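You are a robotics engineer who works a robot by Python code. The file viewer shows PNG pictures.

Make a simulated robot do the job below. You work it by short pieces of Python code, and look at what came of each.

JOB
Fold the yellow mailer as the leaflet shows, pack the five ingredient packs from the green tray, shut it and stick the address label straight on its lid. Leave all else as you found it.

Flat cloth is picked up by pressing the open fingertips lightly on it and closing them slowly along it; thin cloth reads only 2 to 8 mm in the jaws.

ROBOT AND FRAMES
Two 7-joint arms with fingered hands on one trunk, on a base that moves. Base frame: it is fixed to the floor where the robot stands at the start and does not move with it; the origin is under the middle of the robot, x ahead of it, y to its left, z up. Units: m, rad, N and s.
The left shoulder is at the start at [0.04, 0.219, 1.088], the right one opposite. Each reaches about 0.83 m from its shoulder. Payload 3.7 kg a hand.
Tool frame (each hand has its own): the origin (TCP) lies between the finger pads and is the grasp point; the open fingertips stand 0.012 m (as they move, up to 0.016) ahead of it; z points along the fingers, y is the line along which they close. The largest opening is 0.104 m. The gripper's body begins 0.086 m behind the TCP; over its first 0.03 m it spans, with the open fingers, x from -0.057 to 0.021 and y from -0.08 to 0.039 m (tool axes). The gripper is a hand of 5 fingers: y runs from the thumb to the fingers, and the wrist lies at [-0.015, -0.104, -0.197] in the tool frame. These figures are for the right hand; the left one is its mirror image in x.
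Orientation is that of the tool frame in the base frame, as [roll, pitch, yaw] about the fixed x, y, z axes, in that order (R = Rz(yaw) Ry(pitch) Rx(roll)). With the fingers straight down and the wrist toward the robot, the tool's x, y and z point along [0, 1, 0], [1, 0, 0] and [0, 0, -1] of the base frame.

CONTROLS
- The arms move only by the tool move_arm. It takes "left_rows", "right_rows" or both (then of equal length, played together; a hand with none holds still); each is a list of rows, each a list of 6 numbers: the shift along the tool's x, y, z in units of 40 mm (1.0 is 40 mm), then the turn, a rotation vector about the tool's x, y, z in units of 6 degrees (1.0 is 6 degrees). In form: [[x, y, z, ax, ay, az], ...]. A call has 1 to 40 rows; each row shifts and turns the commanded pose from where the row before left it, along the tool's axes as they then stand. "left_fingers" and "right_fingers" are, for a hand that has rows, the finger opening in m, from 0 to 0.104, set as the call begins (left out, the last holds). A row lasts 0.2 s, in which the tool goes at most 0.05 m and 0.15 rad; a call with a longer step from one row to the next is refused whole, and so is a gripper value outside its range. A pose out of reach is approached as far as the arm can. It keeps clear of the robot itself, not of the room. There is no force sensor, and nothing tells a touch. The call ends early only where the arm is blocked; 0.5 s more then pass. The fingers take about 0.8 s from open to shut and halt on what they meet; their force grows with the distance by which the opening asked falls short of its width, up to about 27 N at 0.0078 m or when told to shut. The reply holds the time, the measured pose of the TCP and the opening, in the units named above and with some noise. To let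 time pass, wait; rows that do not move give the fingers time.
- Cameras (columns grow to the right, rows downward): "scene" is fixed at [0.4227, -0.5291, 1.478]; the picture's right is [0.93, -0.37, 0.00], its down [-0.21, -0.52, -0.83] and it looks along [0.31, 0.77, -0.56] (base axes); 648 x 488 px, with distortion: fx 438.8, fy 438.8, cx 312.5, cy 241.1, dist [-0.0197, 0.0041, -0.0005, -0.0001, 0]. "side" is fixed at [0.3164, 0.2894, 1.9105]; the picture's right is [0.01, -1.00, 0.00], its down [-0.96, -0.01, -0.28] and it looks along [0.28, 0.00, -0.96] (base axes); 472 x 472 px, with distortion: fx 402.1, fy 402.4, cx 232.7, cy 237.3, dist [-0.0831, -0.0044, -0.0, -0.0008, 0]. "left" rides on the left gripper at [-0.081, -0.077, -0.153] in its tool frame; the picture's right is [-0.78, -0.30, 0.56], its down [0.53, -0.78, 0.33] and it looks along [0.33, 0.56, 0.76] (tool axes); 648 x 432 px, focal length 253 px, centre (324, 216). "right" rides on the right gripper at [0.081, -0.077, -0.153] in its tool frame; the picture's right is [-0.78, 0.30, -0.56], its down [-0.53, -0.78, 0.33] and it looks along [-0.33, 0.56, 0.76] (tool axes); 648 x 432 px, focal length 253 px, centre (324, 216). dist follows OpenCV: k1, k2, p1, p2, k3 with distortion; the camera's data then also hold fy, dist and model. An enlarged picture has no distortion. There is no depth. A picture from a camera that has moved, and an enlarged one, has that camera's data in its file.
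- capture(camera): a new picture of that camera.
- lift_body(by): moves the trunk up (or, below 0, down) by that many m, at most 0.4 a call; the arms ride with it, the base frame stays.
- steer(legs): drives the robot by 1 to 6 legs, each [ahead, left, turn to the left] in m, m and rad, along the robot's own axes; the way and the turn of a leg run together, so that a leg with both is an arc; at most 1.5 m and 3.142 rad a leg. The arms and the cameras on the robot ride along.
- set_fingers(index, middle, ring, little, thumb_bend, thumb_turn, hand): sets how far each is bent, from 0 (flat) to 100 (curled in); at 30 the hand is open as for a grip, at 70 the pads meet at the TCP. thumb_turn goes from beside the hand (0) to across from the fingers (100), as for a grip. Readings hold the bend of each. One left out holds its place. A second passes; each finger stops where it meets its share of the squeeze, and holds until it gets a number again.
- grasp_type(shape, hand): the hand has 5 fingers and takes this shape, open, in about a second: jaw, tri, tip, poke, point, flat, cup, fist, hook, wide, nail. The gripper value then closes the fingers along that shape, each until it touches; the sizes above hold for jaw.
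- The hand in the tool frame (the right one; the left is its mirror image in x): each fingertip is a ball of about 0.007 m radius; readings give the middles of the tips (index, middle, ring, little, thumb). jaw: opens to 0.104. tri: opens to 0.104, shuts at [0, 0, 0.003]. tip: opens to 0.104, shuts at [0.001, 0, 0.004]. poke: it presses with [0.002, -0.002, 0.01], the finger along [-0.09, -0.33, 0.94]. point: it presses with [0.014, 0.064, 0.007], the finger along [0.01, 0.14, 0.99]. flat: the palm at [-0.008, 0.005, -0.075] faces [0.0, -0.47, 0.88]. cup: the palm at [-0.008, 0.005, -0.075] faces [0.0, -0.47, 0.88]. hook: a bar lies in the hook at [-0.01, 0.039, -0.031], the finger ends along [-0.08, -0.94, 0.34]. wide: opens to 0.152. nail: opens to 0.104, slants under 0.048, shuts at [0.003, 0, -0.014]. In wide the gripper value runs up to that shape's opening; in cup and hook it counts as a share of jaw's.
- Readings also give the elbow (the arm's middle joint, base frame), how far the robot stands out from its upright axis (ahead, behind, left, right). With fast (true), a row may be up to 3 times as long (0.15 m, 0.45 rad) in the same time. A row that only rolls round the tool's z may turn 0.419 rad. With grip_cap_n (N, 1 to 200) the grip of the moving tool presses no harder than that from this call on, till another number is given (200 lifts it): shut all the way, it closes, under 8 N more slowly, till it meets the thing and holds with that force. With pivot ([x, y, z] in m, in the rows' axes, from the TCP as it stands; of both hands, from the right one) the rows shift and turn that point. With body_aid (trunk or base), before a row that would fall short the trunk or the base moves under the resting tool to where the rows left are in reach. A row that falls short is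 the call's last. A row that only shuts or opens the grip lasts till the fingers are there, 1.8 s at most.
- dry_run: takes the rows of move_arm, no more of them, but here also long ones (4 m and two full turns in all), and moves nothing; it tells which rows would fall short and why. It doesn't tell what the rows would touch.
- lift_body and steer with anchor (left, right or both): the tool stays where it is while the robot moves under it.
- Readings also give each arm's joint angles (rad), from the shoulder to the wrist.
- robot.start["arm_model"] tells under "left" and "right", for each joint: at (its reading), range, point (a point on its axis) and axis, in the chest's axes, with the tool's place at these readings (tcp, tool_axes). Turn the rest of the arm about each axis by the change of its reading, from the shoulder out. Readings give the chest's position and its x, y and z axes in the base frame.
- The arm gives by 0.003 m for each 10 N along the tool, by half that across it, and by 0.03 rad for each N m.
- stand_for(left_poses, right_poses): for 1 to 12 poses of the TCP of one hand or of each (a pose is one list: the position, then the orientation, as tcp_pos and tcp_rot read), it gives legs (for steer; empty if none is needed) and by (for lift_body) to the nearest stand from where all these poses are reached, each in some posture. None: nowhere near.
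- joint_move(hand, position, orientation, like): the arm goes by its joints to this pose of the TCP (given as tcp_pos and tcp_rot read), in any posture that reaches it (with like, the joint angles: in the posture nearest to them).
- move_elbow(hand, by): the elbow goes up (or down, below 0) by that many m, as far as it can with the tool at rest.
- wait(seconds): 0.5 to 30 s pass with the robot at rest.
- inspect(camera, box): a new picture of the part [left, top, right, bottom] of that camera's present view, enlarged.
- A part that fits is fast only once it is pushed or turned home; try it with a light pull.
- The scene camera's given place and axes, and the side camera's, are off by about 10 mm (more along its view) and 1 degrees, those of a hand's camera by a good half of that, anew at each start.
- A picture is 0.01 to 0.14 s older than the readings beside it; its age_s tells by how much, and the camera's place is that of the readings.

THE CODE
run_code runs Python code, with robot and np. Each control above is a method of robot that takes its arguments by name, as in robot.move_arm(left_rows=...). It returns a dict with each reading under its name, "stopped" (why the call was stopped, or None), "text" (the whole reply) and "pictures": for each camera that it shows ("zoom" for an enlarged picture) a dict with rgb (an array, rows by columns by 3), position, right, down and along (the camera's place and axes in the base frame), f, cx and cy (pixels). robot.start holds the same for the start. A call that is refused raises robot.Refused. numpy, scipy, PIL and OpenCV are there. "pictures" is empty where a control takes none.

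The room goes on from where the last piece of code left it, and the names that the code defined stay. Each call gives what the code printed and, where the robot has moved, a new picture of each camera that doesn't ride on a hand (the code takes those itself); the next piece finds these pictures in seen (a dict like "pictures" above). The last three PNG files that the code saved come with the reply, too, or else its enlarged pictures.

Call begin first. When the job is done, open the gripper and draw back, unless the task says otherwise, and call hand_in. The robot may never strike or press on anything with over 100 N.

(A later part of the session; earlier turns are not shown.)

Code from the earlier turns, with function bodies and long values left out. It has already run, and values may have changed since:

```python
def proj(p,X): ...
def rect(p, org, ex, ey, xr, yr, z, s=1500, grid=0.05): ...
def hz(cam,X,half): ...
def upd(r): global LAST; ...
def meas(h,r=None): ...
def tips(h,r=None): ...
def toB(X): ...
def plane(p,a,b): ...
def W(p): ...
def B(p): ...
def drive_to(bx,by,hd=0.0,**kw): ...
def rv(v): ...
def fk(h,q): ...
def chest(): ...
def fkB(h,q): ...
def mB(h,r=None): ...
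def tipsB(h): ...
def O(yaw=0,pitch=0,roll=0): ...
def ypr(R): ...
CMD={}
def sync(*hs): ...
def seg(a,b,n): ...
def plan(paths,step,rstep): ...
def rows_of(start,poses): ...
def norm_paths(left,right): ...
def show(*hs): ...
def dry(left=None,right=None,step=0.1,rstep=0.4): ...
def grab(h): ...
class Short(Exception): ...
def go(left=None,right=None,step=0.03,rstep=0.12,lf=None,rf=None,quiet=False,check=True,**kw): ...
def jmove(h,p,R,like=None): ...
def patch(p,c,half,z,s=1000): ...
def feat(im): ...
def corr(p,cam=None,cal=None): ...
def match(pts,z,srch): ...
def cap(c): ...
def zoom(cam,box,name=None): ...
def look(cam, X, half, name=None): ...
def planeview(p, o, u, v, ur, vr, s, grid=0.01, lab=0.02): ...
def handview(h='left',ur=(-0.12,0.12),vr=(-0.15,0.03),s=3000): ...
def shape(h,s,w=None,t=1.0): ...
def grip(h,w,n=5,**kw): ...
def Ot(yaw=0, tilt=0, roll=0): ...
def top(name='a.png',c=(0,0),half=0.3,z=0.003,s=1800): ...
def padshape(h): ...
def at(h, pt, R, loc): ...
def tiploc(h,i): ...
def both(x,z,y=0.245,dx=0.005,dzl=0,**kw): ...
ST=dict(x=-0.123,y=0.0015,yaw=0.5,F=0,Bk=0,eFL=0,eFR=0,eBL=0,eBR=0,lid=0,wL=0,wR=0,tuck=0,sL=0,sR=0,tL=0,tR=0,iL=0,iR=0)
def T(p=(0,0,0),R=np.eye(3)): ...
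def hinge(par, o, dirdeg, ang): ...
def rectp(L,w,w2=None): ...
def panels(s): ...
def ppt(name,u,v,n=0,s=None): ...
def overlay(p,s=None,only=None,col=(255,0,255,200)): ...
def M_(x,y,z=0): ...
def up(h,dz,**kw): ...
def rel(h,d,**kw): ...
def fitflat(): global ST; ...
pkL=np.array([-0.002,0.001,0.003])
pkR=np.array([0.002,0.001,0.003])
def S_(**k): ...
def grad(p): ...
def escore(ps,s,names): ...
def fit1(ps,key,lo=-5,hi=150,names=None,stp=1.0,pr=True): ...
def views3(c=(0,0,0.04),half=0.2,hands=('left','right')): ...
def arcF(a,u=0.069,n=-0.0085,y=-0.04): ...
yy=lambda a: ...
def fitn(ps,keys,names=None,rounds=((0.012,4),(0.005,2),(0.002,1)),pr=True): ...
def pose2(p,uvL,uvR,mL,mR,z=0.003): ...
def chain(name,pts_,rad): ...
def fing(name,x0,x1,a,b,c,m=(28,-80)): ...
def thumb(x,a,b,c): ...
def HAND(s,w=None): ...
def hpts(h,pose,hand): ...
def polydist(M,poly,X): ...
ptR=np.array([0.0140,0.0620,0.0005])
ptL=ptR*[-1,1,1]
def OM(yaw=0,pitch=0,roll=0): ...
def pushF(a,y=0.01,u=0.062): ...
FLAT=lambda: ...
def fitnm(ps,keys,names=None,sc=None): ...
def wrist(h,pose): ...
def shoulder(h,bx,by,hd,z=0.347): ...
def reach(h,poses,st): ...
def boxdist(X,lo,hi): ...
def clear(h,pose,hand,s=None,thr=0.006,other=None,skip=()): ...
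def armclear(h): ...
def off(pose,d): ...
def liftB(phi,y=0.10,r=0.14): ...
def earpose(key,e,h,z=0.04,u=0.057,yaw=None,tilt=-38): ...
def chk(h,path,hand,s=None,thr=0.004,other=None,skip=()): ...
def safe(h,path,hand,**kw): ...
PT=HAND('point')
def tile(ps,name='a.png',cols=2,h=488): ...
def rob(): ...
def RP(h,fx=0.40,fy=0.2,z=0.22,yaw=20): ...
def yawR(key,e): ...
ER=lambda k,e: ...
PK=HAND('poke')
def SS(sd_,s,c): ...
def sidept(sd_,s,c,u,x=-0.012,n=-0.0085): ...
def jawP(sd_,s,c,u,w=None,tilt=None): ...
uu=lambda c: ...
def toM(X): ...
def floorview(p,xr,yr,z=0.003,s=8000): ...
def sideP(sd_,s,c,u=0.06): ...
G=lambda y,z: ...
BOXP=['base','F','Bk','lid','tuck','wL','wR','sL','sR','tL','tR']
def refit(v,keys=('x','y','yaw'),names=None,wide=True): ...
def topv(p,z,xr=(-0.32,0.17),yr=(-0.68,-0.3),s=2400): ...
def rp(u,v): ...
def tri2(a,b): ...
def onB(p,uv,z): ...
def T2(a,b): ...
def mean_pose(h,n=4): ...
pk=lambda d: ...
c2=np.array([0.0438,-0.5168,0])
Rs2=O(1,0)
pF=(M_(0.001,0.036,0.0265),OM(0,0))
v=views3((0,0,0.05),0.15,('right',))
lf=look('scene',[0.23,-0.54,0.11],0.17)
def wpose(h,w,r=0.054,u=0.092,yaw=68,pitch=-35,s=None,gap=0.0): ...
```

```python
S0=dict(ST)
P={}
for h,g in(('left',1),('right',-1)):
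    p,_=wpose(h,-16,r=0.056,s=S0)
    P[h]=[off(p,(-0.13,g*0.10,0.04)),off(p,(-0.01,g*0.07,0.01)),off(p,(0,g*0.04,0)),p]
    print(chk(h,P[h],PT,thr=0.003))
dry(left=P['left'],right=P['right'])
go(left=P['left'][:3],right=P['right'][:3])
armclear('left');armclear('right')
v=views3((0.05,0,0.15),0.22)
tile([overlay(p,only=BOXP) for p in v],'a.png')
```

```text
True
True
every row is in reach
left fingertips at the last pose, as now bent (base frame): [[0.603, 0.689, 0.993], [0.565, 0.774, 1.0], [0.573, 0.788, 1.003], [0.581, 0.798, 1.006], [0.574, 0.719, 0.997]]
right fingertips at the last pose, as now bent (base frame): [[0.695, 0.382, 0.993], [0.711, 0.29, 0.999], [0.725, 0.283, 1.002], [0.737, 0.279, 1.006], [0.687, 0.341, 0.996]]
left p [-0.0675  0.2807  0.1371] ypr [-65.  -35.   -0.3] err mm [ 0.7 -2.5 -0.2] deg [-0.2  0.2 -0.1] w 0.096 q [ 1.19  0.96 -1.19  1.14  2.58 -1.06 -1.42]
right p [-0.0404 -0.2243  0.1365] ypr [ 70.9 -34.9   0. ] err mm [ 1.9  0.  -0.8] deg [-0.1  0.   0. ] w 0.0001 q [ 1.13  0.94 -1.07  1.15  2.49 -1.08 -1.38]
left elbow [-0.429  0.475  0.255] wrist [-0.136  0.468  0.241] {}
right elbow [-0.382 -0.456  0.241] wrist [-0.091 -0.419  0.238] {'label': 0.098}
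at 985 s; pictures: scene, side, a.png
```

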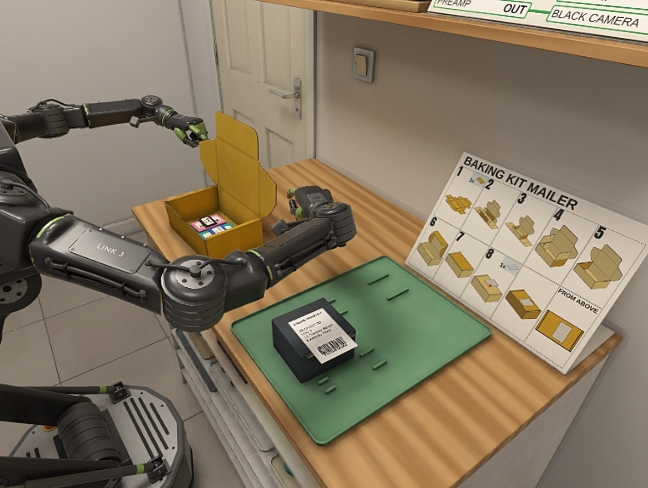

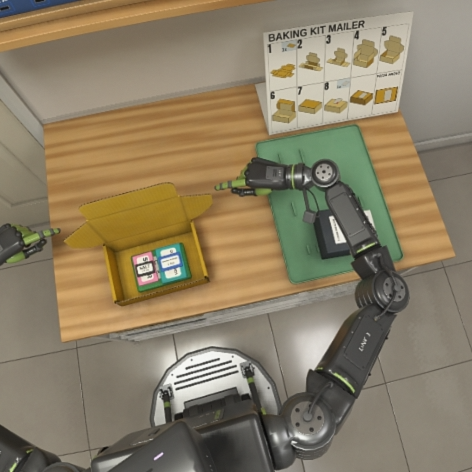

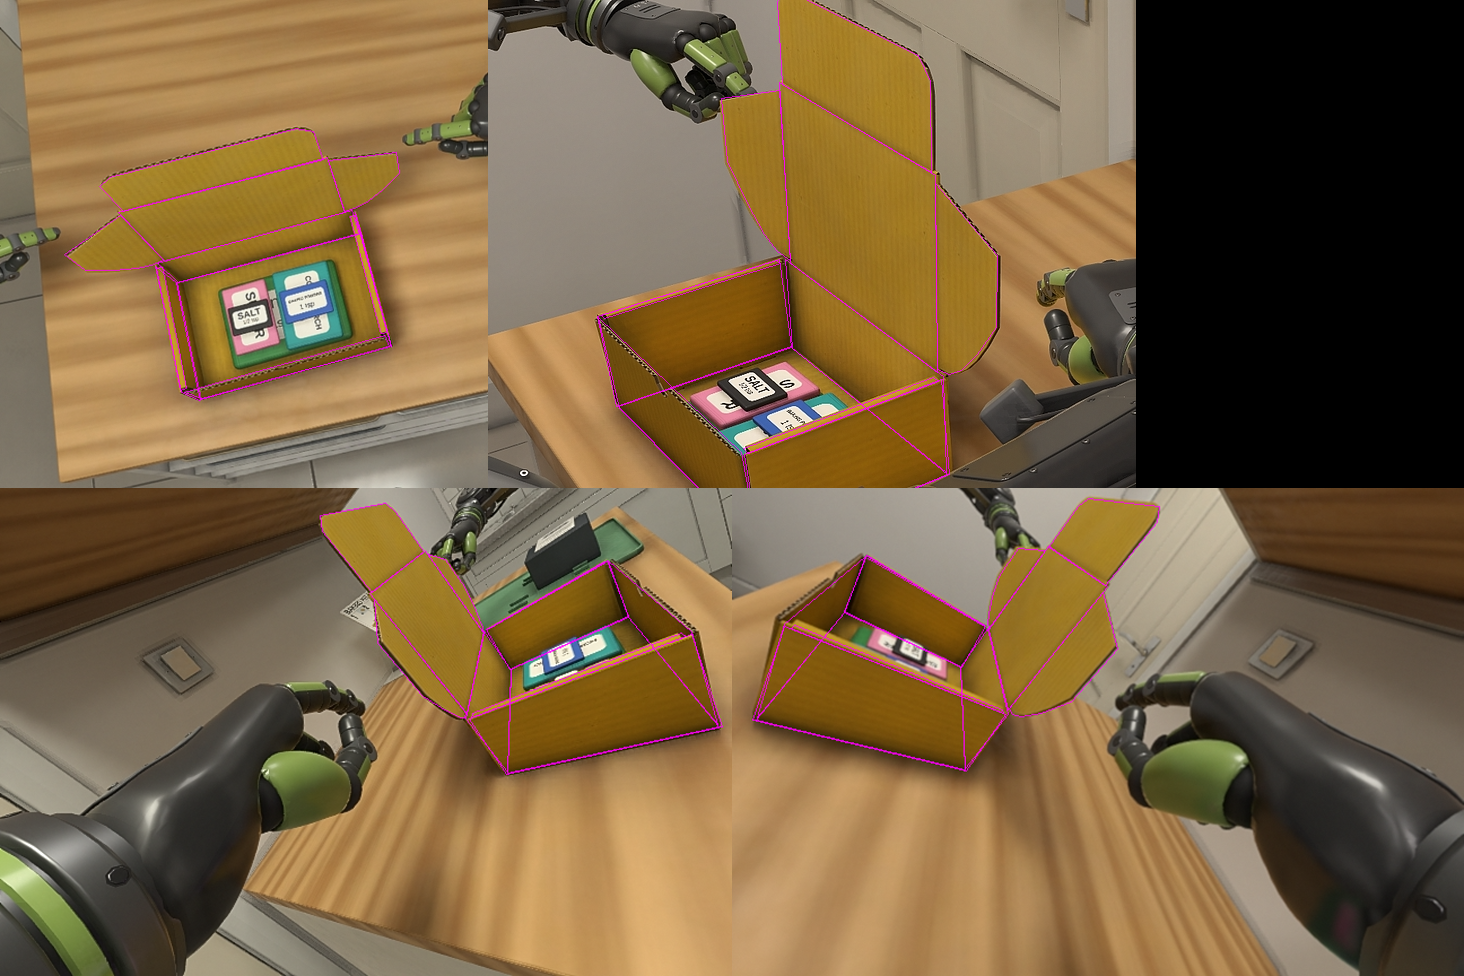

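```python
go(left=P['left'][3],right=P['right'][3],step=0.012)
def warc(a,b,s,n=None,**kw):
    A=np.linspace(a,b,n or int(abs(b-a)/6)+2)[1:]
    return dict(left=[wpose('left',w,s=s,**kw)[0] for w in A],right=[wpose('right',w,s=s,**kw)[0] for w in A])
go(**warc(-16,28,S0,r=0.056),step=0.008)
def fitall(v,wr=None):
    refit(v,names=['base','F','sL','sR','tL','tR'],wide=False)
    fit1(v,'lid',ST['lid']-20,ST['lid']+40,names=['lid','tuck'],stp=0.5)
    for k in('wL','wR'): fit1(v,k,*(wr or(-5,140)))
v=views3((0.05,0,0.15),0.22)
fitall(v)
tile([overlay(p,only=BOXP) for p in v],'a.png')
```

```text
left p [-0.0653  0.2416  0.1377] ypr [-65.  -35.   -0.3] err mm [ 0.8 -1.6  0.4] deg [-0.2  0.2 -0.1] w 0.096 q [ 1.17  0.93 -1.16  1.24  2.5  -0.96 -1.34]
right p [-0.0422 -0.1861  0.1382] ypr [ 71.  -34.9   0.1] err mm [ 2.2 -1.7  0.9] deg [-0.1  0.1  0.1] w 0.0001 q [ 1.13  0.91 -1.08  1.25  2.44 -0.97 -1.3 ]
left p [-0.1074  0.2413  0.1404] ypr [-64.9 -35.   -0.3] err mm [ 1.1 -1.7  0.1] deg [-0.1  0.3 -0. ] w 0.096 q [ 1.1   1.07 -1.13  1.46  2.51 -0.88 -1.31]
right p [-0.0855 -0.1894  0.14  ] ypr [ 70.8 -35.   -0. ] err mm [ 1.  -0.9 -0.3] deg [ 0.  -0.  -0.1] w 0.0961 q [ 1.06  1.05 -1.08  1.47  2.47 -0.88 -1.28]
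{'x': -0.1657, 'y': 0.0262, 'yaw': 3.1} 7346
lid 5.575217496194238 score 2519 median 686
wL 11.0 score 876 median 218
wR 15.0 score 687 median 212
at 989 s; pictures: scene, side, a.png
```

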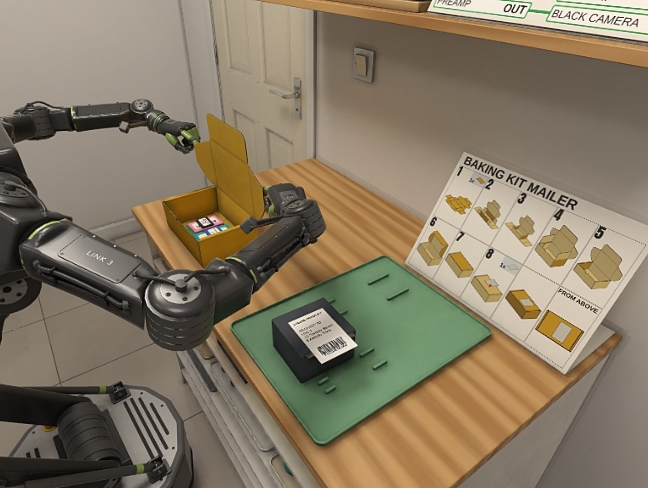

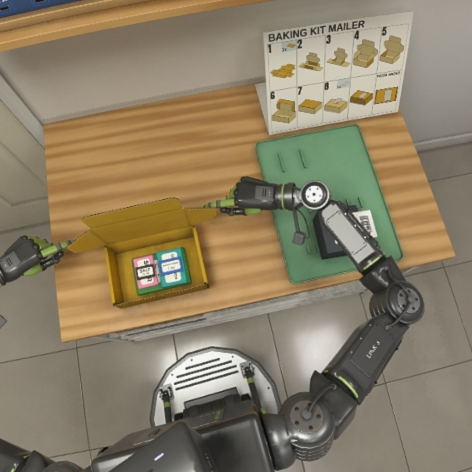

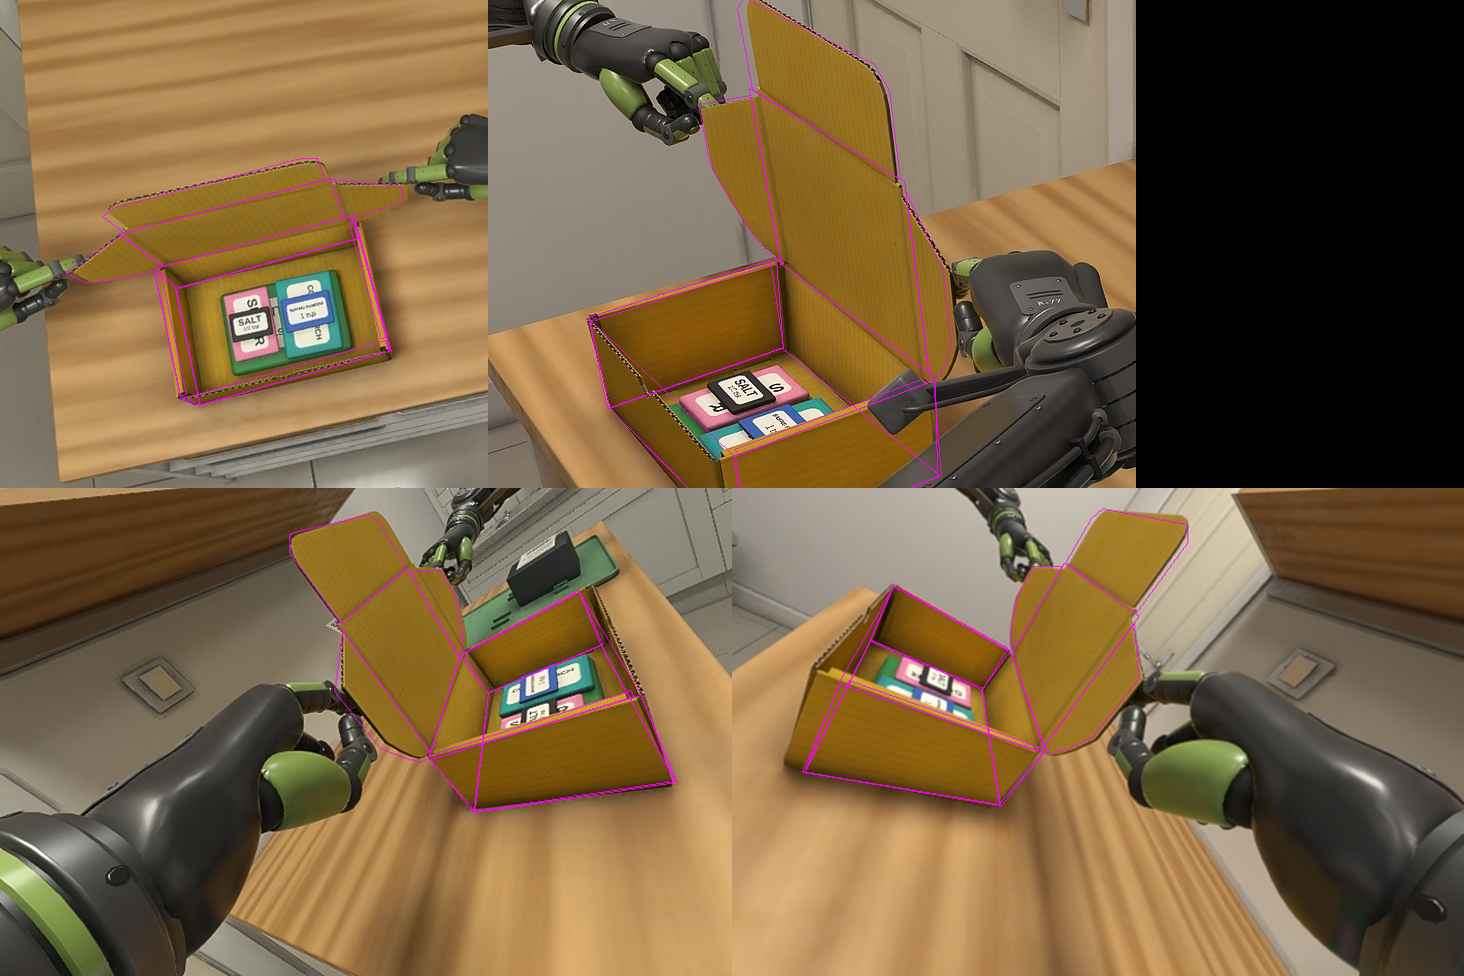

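```python
go(**warc(28,0,S0,r=0.056),step=0.012)
go(left=off(CMD['left'],(0,0.05,0)),right=off(CMD['right'],(0,-0.05,0)),step=0.02)
v=views3((0.05,0,0.15),0.22)
ST['lid']=0
refit(v,names=['base','F','sL','sR','tL','tR']); fitall(v); refit(v,wide=False)
tile([overlay(p,only=BOXP) for p in v],'a.png')
```

```text
left p [-0.0806  0.2447  0.1387] ypr [-65.  -35.   -0.3] err mm [ 1.  -2.3  0.3] deg [-0.1  0.2 -0.3] w 0.096 q [ 1.12  0.98 -1.12  1.32  2.49 -0.95 -1.32]
right p [-0.0587 -0.1908  0.1375] ypr [ 71.  -35.   -0.1] err mm [ 0.3 -1.1 -0.9] deg [-0.  -0.  -0.1] w 0.0961 q [ 1.1   0.96 -1.07  1.32  2.45 -0.95 -1.3 ]
left p [-0.0835  0.2946  0.14  ] ypr [-65.  -35.   -0.3] err mm [ 0.8 -2.3  1.6] deg [-0.2  0.2 -0.4] w 0.096 q [ 1.11  1.   -1.07  1.19  2.52 -1.09 -1.4 ]
right p [-0.0547 -0.2411  0.1386] ypr [ 71.  -35.   -0.1] err mm [ 1.5 -1.5  0.2] deg [-0.1 -0.1 -0.2] w 0.0961 q [ 1.1   1.   -1.05  1.19  2.5  -1.09 -1.39]
{'x': -0.1705, 'y': 0.0265, 'yaw': -0.1} 8740
{'x': -0.1705, 'y': 0.0265, 'yaw': -0.1} 8742
lid 0.5 score 3345 median 553
wL 15.0 score 1132 median 198
wR -1.0 score 1150 median 140
{'x': -0.1701, 'y': 0.0268, 'yaw': 0.1} 15909
at 991 s; pictures: scene, side, a.png
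```

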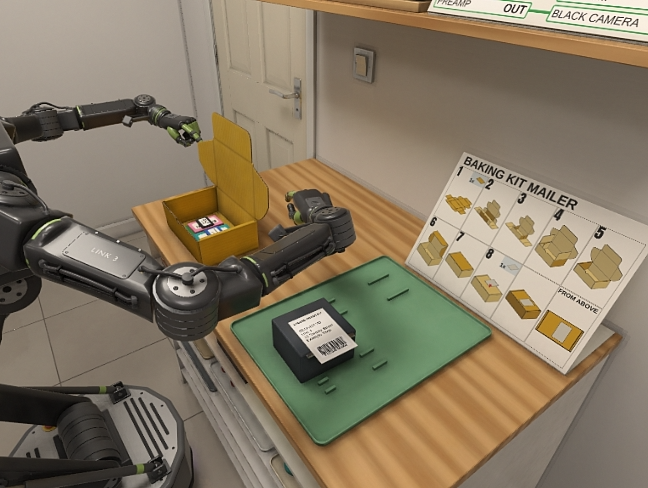

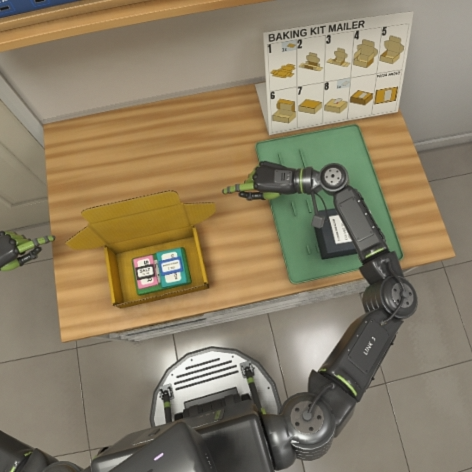

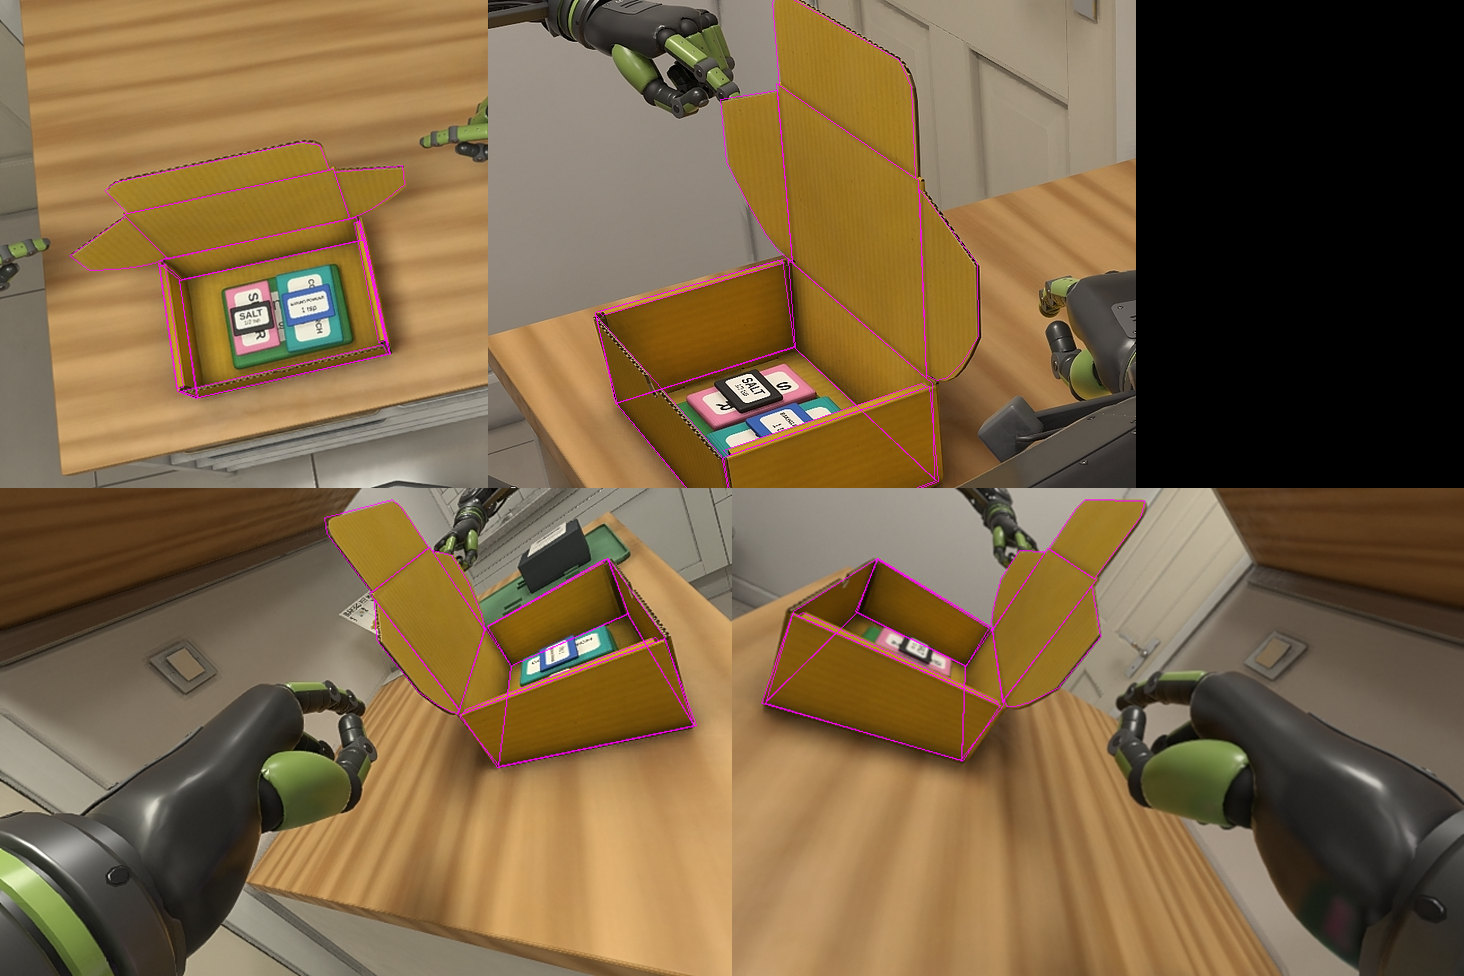

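```python
go(right=[off(CMD['right'],(-0.14,-0.02,0.06)),(M_(-0.08,-0.2,0.19),OM(25,-5))])
shape('right','poke',None,t=0.5)
pin=lambda z,h='right',xy=(0.0,-0.034),yaw=25: at(h,M_(xy[0],xy[1],z),OM(yaw,-5),pkR if h=='right' else pkL)
print(clear('right',pin(0.036),PK,thr=0.02))
safe('right',[pin(0.16,xy=(-0.02,-0.06)),pin(0.10),pin(0.055)],PK)
v=views3((0.0,0,0.08),0.18)
tile([overlay(p,only=BOXP) for p in v],'a.png')
```

```text
right p [-0.2495 -0.1727  0.1914] ypr [25.  -5.1  0.1] err mm [0.4 0.6 1.4] deg [ 0.1 -0.  -0.1] w 0.0961 q [ 1.19  1.2  -0.89  2.48  1.2  -1.39  0.84]
th1/F:17
right p [-0.1706 -0.0087  0.0576] ypr [25.2 -5.1 -0.1] err mm [-0.2  0.8 -0.3] deg [-0.  -0.1  0.1] w 0.0 q [ 1.1   0.56 -1.3   2.06  0.61 -1.36  1.02]
at 999 s; pictures: scene, side, a.png
```

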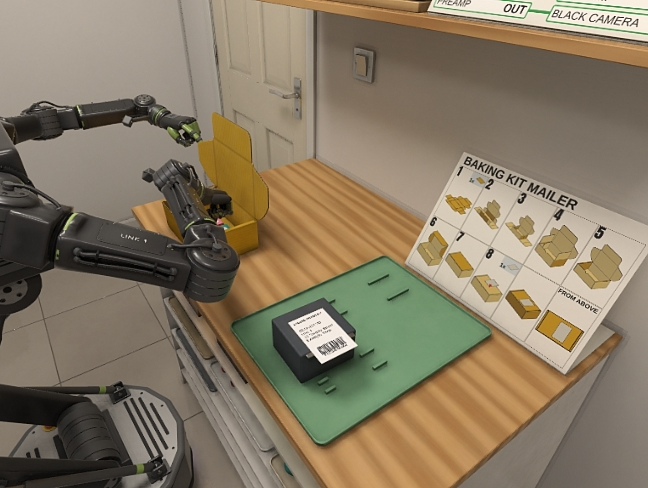

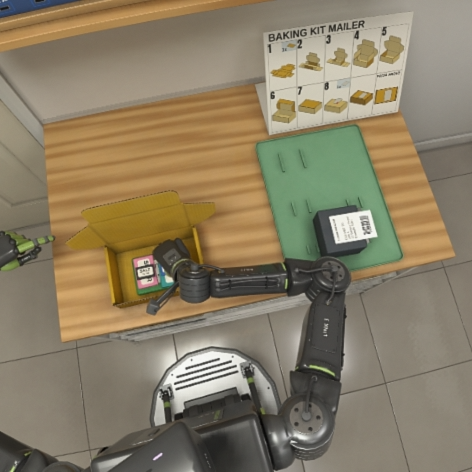

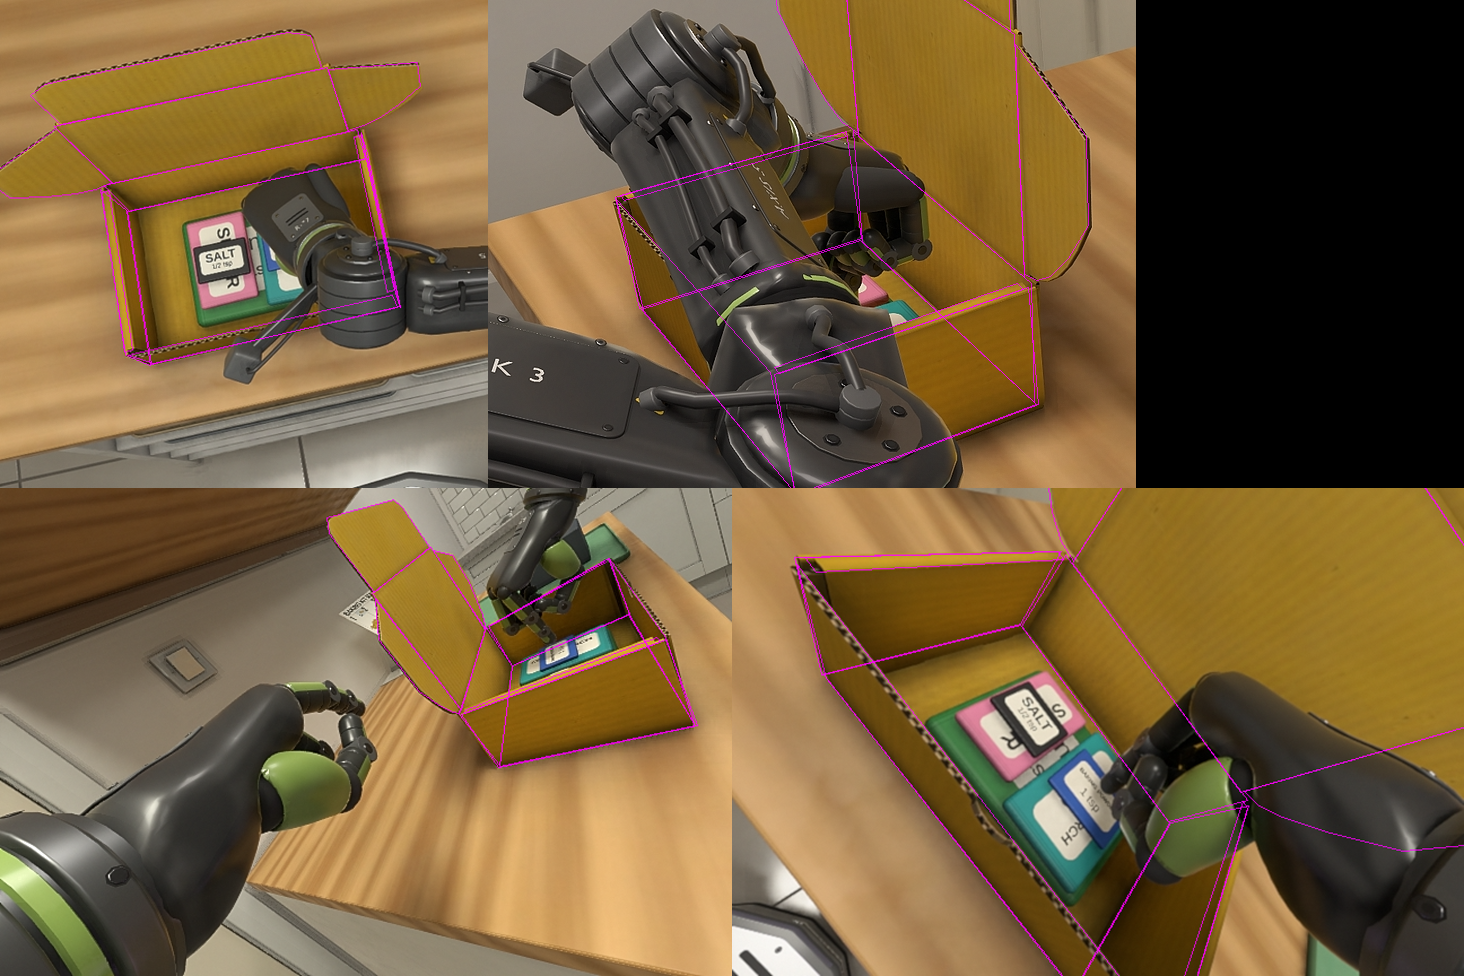

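```python
go(right=pin(0.039),step=0.005)
print(toM(tipsB('right')[0]))
S0=dict(ST)
p,_=wpose('left',-2,r=0.056,s=S0)
go(left=[off(p,(0,0.04,0)),p],step=0.015)
go(left=warc(-2,60,S0,r=0.056)['left'],step=0.008)
v=views3((0.03,0,0.12),0.2)
def fitall(v,wr=None,wide=False,keys=('wL','wR')):
    refit(v,names=['base','F','sL','sR','tL','tR'],wide=wide)
    fit1(v,'lid',ST['lid']-20,ST['lid']+40,names=['lid','tuck'],stp=0.5)
    for k in keys: fit1(v,k,*(wr or(-5,140)))
fitall(v)
tile([overlay(p,only=BOXP) for p in v],'a.png')
```

```text
right p [-0.169  -0.0085  0.0433] ypr [25.2 -5.1 -0.1] err mm [1.4 1.  1.4] deg [ 0.  -0.1  0.1] w 0.0 q [ 1.08  0.56 -1.31  2.05  0.57 -1.34  1.03]
[-0.0001 -0.0327  0.0403]
left p [-0.0803  0.2425  0.1378] ypr [-67.6 -35.   -0.1] err mm [ 1.1 -2.7 -0.8] deg [-0.1  0.1  0.3] w 0.096 q [ 1.14  0.95 -1.12  1.27  2.49 -1.01 -1.35]
left p [-0.1352  0.2238  0.1413] ypr [-67.5 -35.   -0.3] err mm [ 0.8 -1.   0.1] deg [-0.1  0.2  0.2] w 0.096 q [ 1.06  1.11 -1.12  1.58  2.51 -0.85 -1.29]
{'x': -0.1801, 'y': 0.0207, 'yaw': 4.3} 6255
lid 7.5 score 2367 median 459
wL 28.0 score 875 median 181
wR 0.0 score 861 median 120
at 1005 s; pictures: scene, side, a.png
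```

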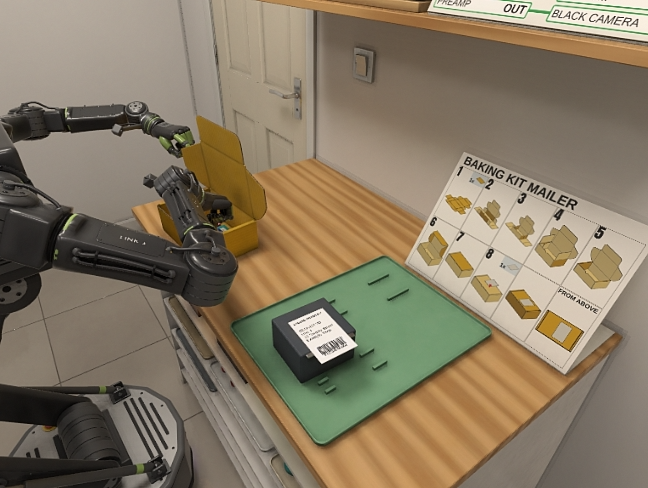

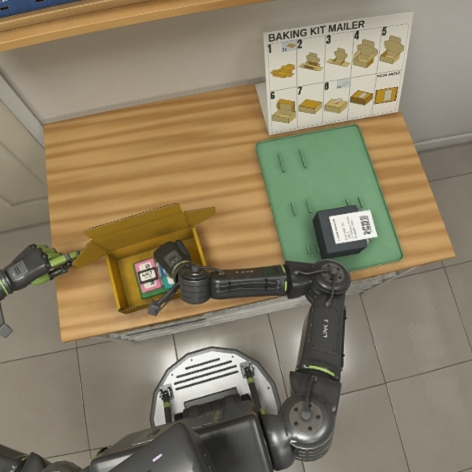

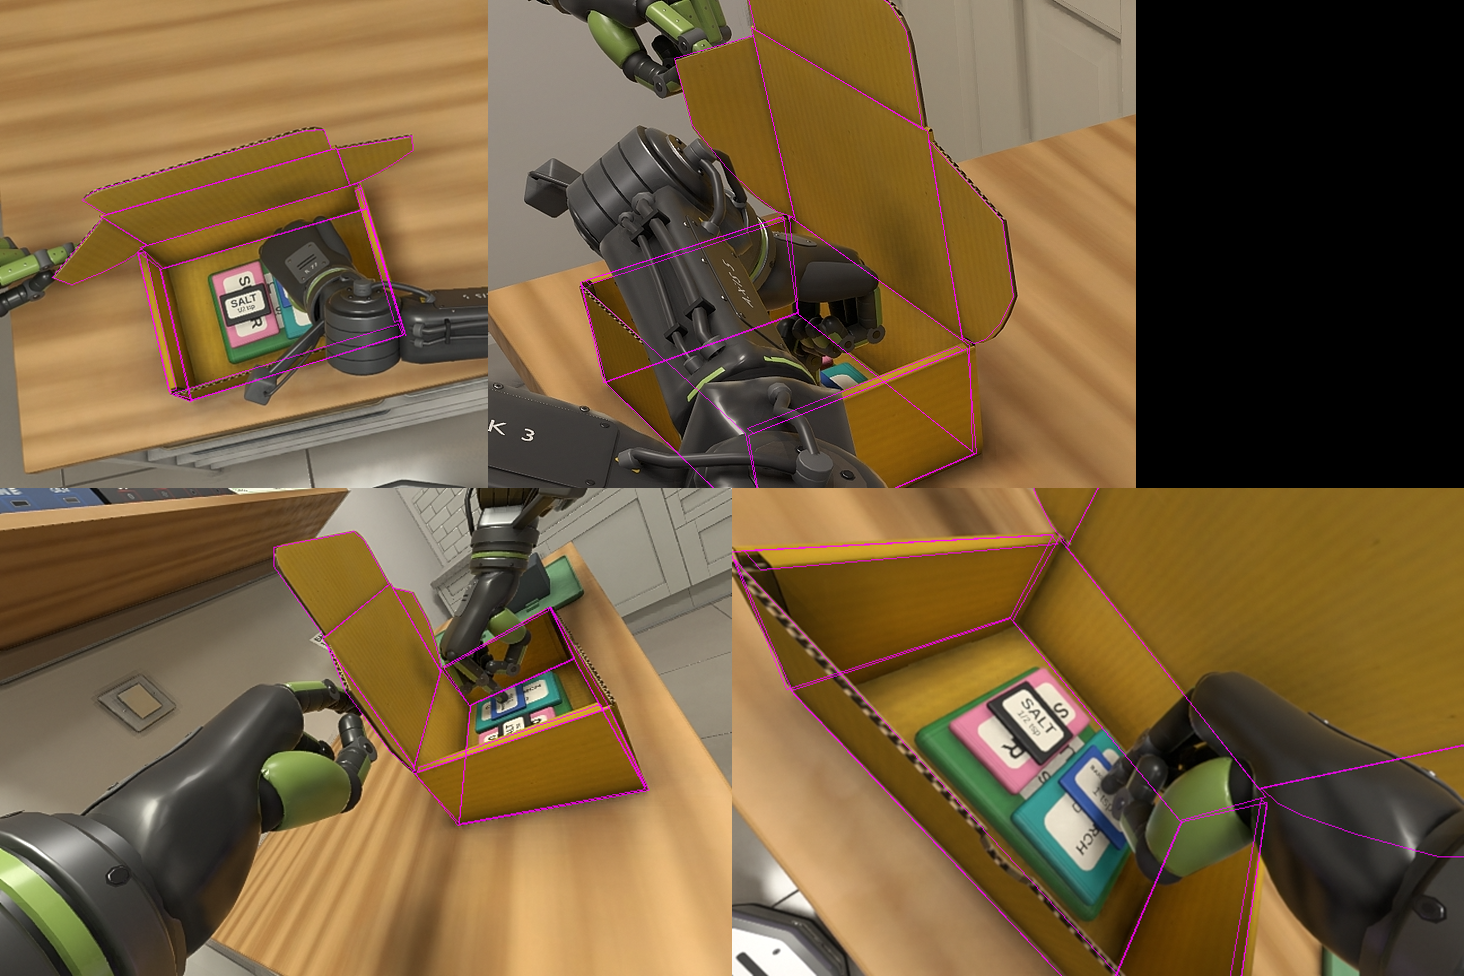

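```python
rel('right',(0,0,-0.009),step=0.003)
print(toM(tipsB('right')[0]), tiploc('right',0))
S0=dict(ST)
go(left=warc(28,62,S0,r=0.056)['left'],step=0.008)
v=views3((0.03,0,0.12),0.2)
fitall(v)
print(toM(tipsB('right')[0]), tiploc('right',0))
tile([overlay(p,only=BOXP) for p in v],'a.png')
```

```text
right p [-0.1678 -0.0086  0.0415] ypr [25.1 -5.8  0.2] err mm [2.6 0.9 8.6] deg [ 0.5 -0.6  0. ] w 0.0 q [ 1.06  0.57 -1.31  2.04  0.55 -1.32  1.03]
[ 0.0088 -0.0288  0.0384] [ 0.0016 -0.001   0.003 ]
left p [-0.1727  0.2175  0.1357] ypr [-63.2 -35.   -0.1] err mm [-0.1 -0.7  0.2] deg [-0.1  0.1  0.5] w 0.096 q [ 0.98  1.24 -1.1   1.8   2.5  -0.67 -1.25]
{'x': -0.1793, 'y': 0.0219, 'yaw': 4.2} 5640
lid 15.0 score 2156 median 449
wL 58.0 score 646 median 182
wR 2.0 score 789 median 126
[ 0.0073 -0.029   0.0404] [0.0021 0.0002 0.0028]
at 1008 s; pictures: scene, side, a.png
```

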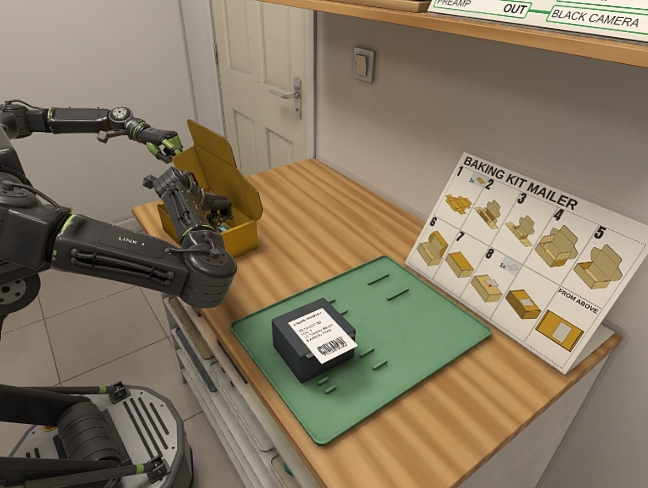

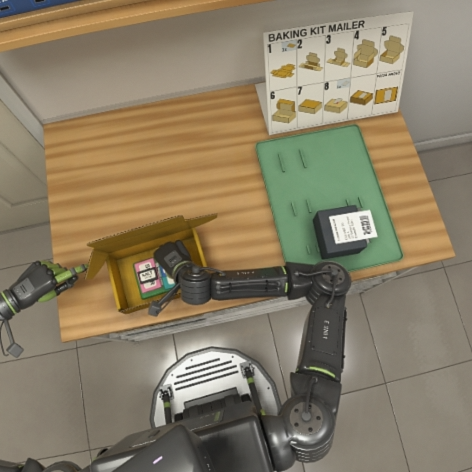

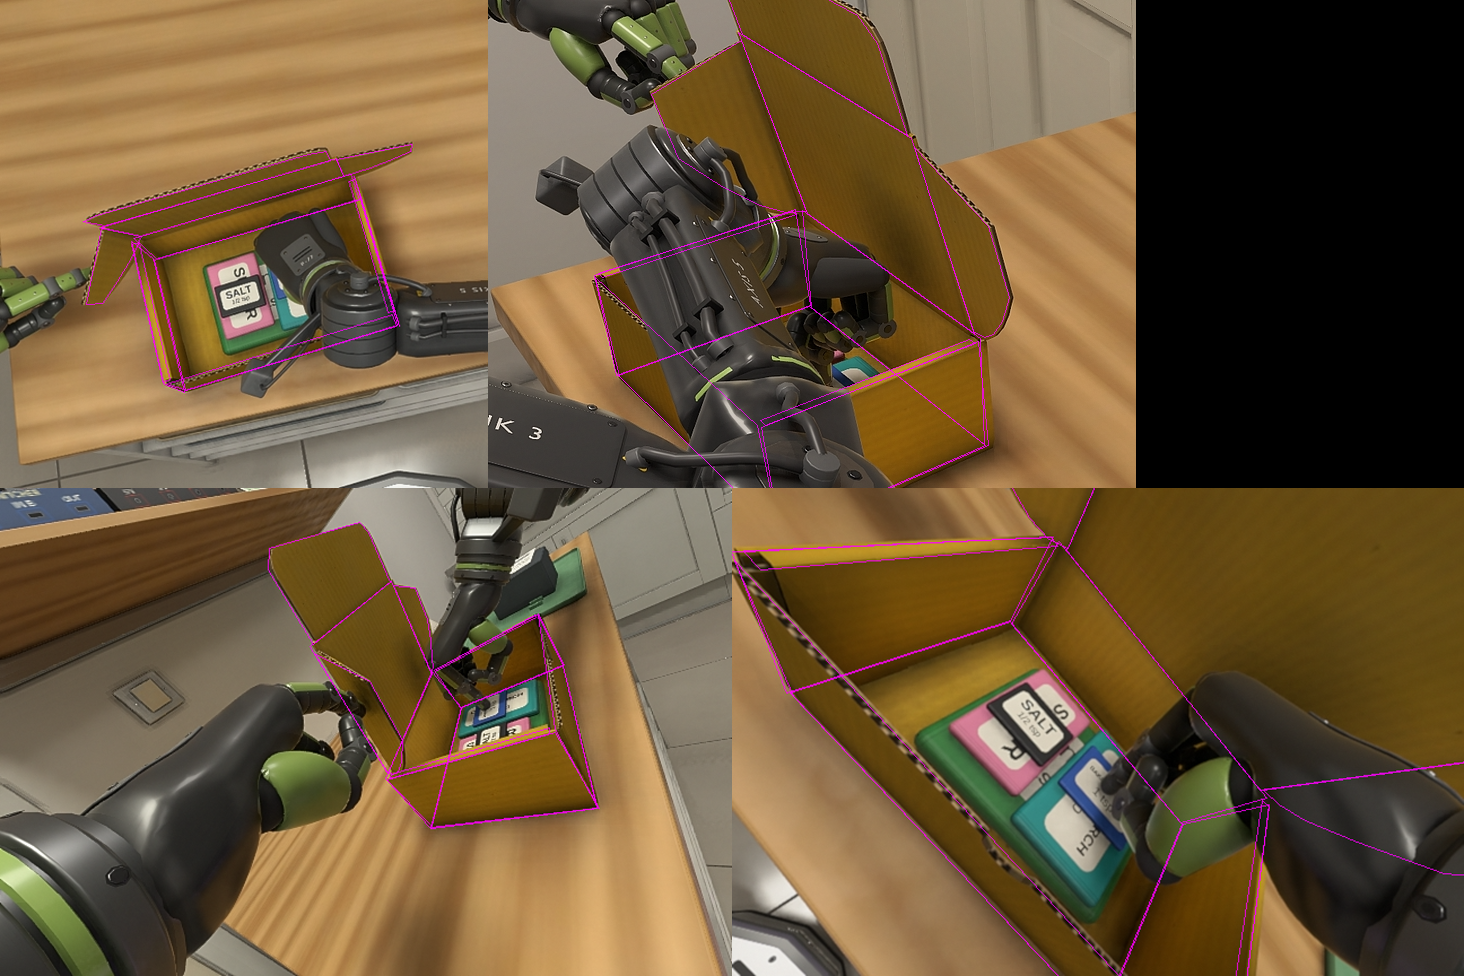

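```python
S0=S_(lid=12)
go(left=warc(62,95,S0,r=0.052)['left'],step=0.008)
v=views3((0.03,0,0.12),0.2)
fitall(v)
print((np.linalg.inv(panels(ST)['wL'][0])@np.r_[tipsB('left')[0],1]).round(4))
tile([overlay(p,only=BOXP) for p in v],'a.png')
```

```text
left p [-0.1824  0.1874  0.1299] ypr [-63.7 -35.2  -0.1] err mm [ 0.9 -1.1 -0.2] deg [-0.2 -0.   0.1] w 0.0 q [ 0.97  1.22 -1.13  1.88  2.43 -0.58 -1.19]
{'x': -0.1787, 'y': 0.0217, 'yaw': 4.8} 5689
lid 8.0 score 2300 median 486
wL 98.0 score 564 median 154
wR 4.0 score 718 median 151
[ 0.0566 -0.0873 -0.011   1.    ]
at 1011 s; pictures: scene, side, a.png
```

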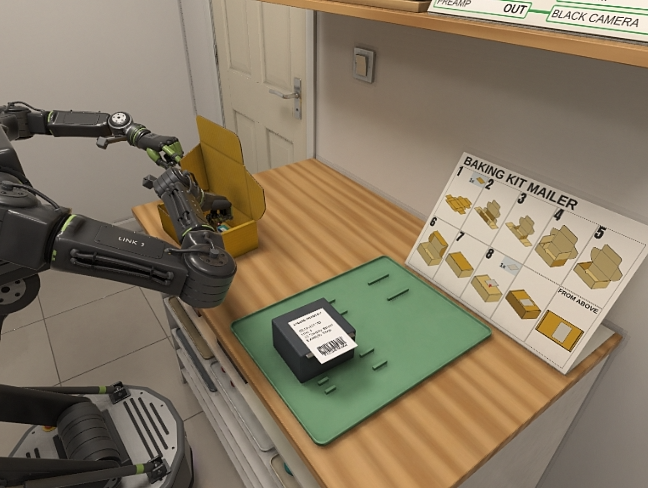

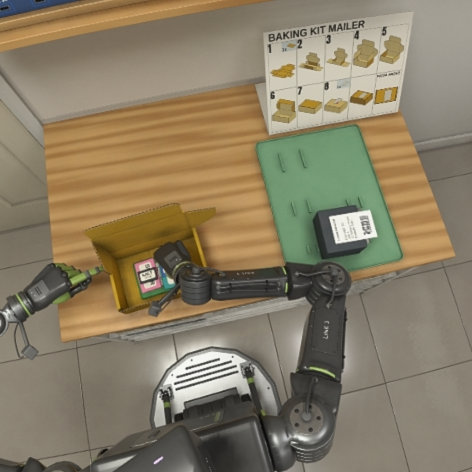

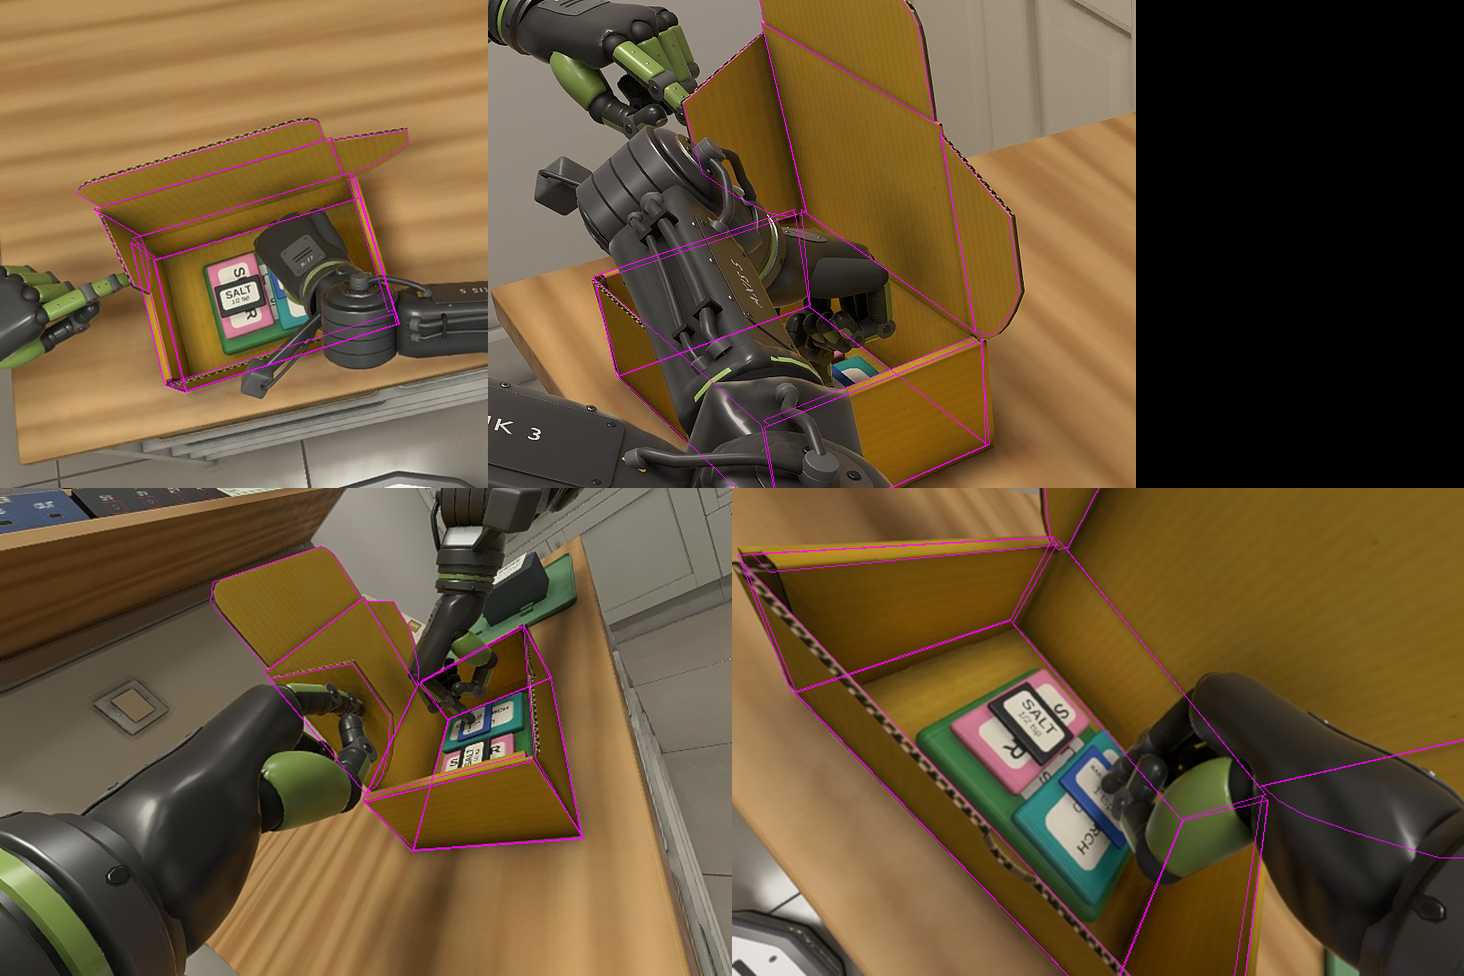

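```python
S0=S_(lid=8)
go(left=warc(96,106,S0,r=0.055,u=0.088)['left'],step=0.006)
v=views3((0.03,0,0.12),0.2); fitall(v,keys=('wL',)); pkL_=ST['wL']
go(left=warc(106,50,S0,r=0.055,u=0.088)['left'],step=0.012)
upd(robot.wait(seconds=0.5))
v=views3((0.03,0,0.12),0.2); fitall(v)
tile([overlay(p,only=BOXP) for p in v],'a.png')
```

```text
left p [-0.1782  0.1767  0.1296] ypr [-63.2 -35.3  -0.1] err mm [ 1.6 -1.1 -0.7] deg [-0.3 -0.1  0. ] w 0.096 q [ 1.03  1.2  -1.2   1.9   2.42 -0.54 -1.17]
{'x': -0.1788, 'y': 0.022, 'yaw': 4.7} 5945
lid 7.0 score 2399 median 539
wL 109.0 score 607 median 140
left p [-0.1648  0.2277  0.1326] ypr [-63.3 -35.2   0. ] err mm [ 0.6 -0.3  0.8] deg [-0.1 -0.1  0. ] w 0.0 q [ 0.98  1.23 -1.11  1.75  2.52 -0.7  -1.29]
{'x': -0.1787, 'y': 0.0215, 'yaw': 4.6} 5973
lid 6.0 score 2212 median 514
wL 73.0 score 653 median 229
wR 4.0 score 793 median 115
at 1015 s; pictures: scene, side, a.png
```

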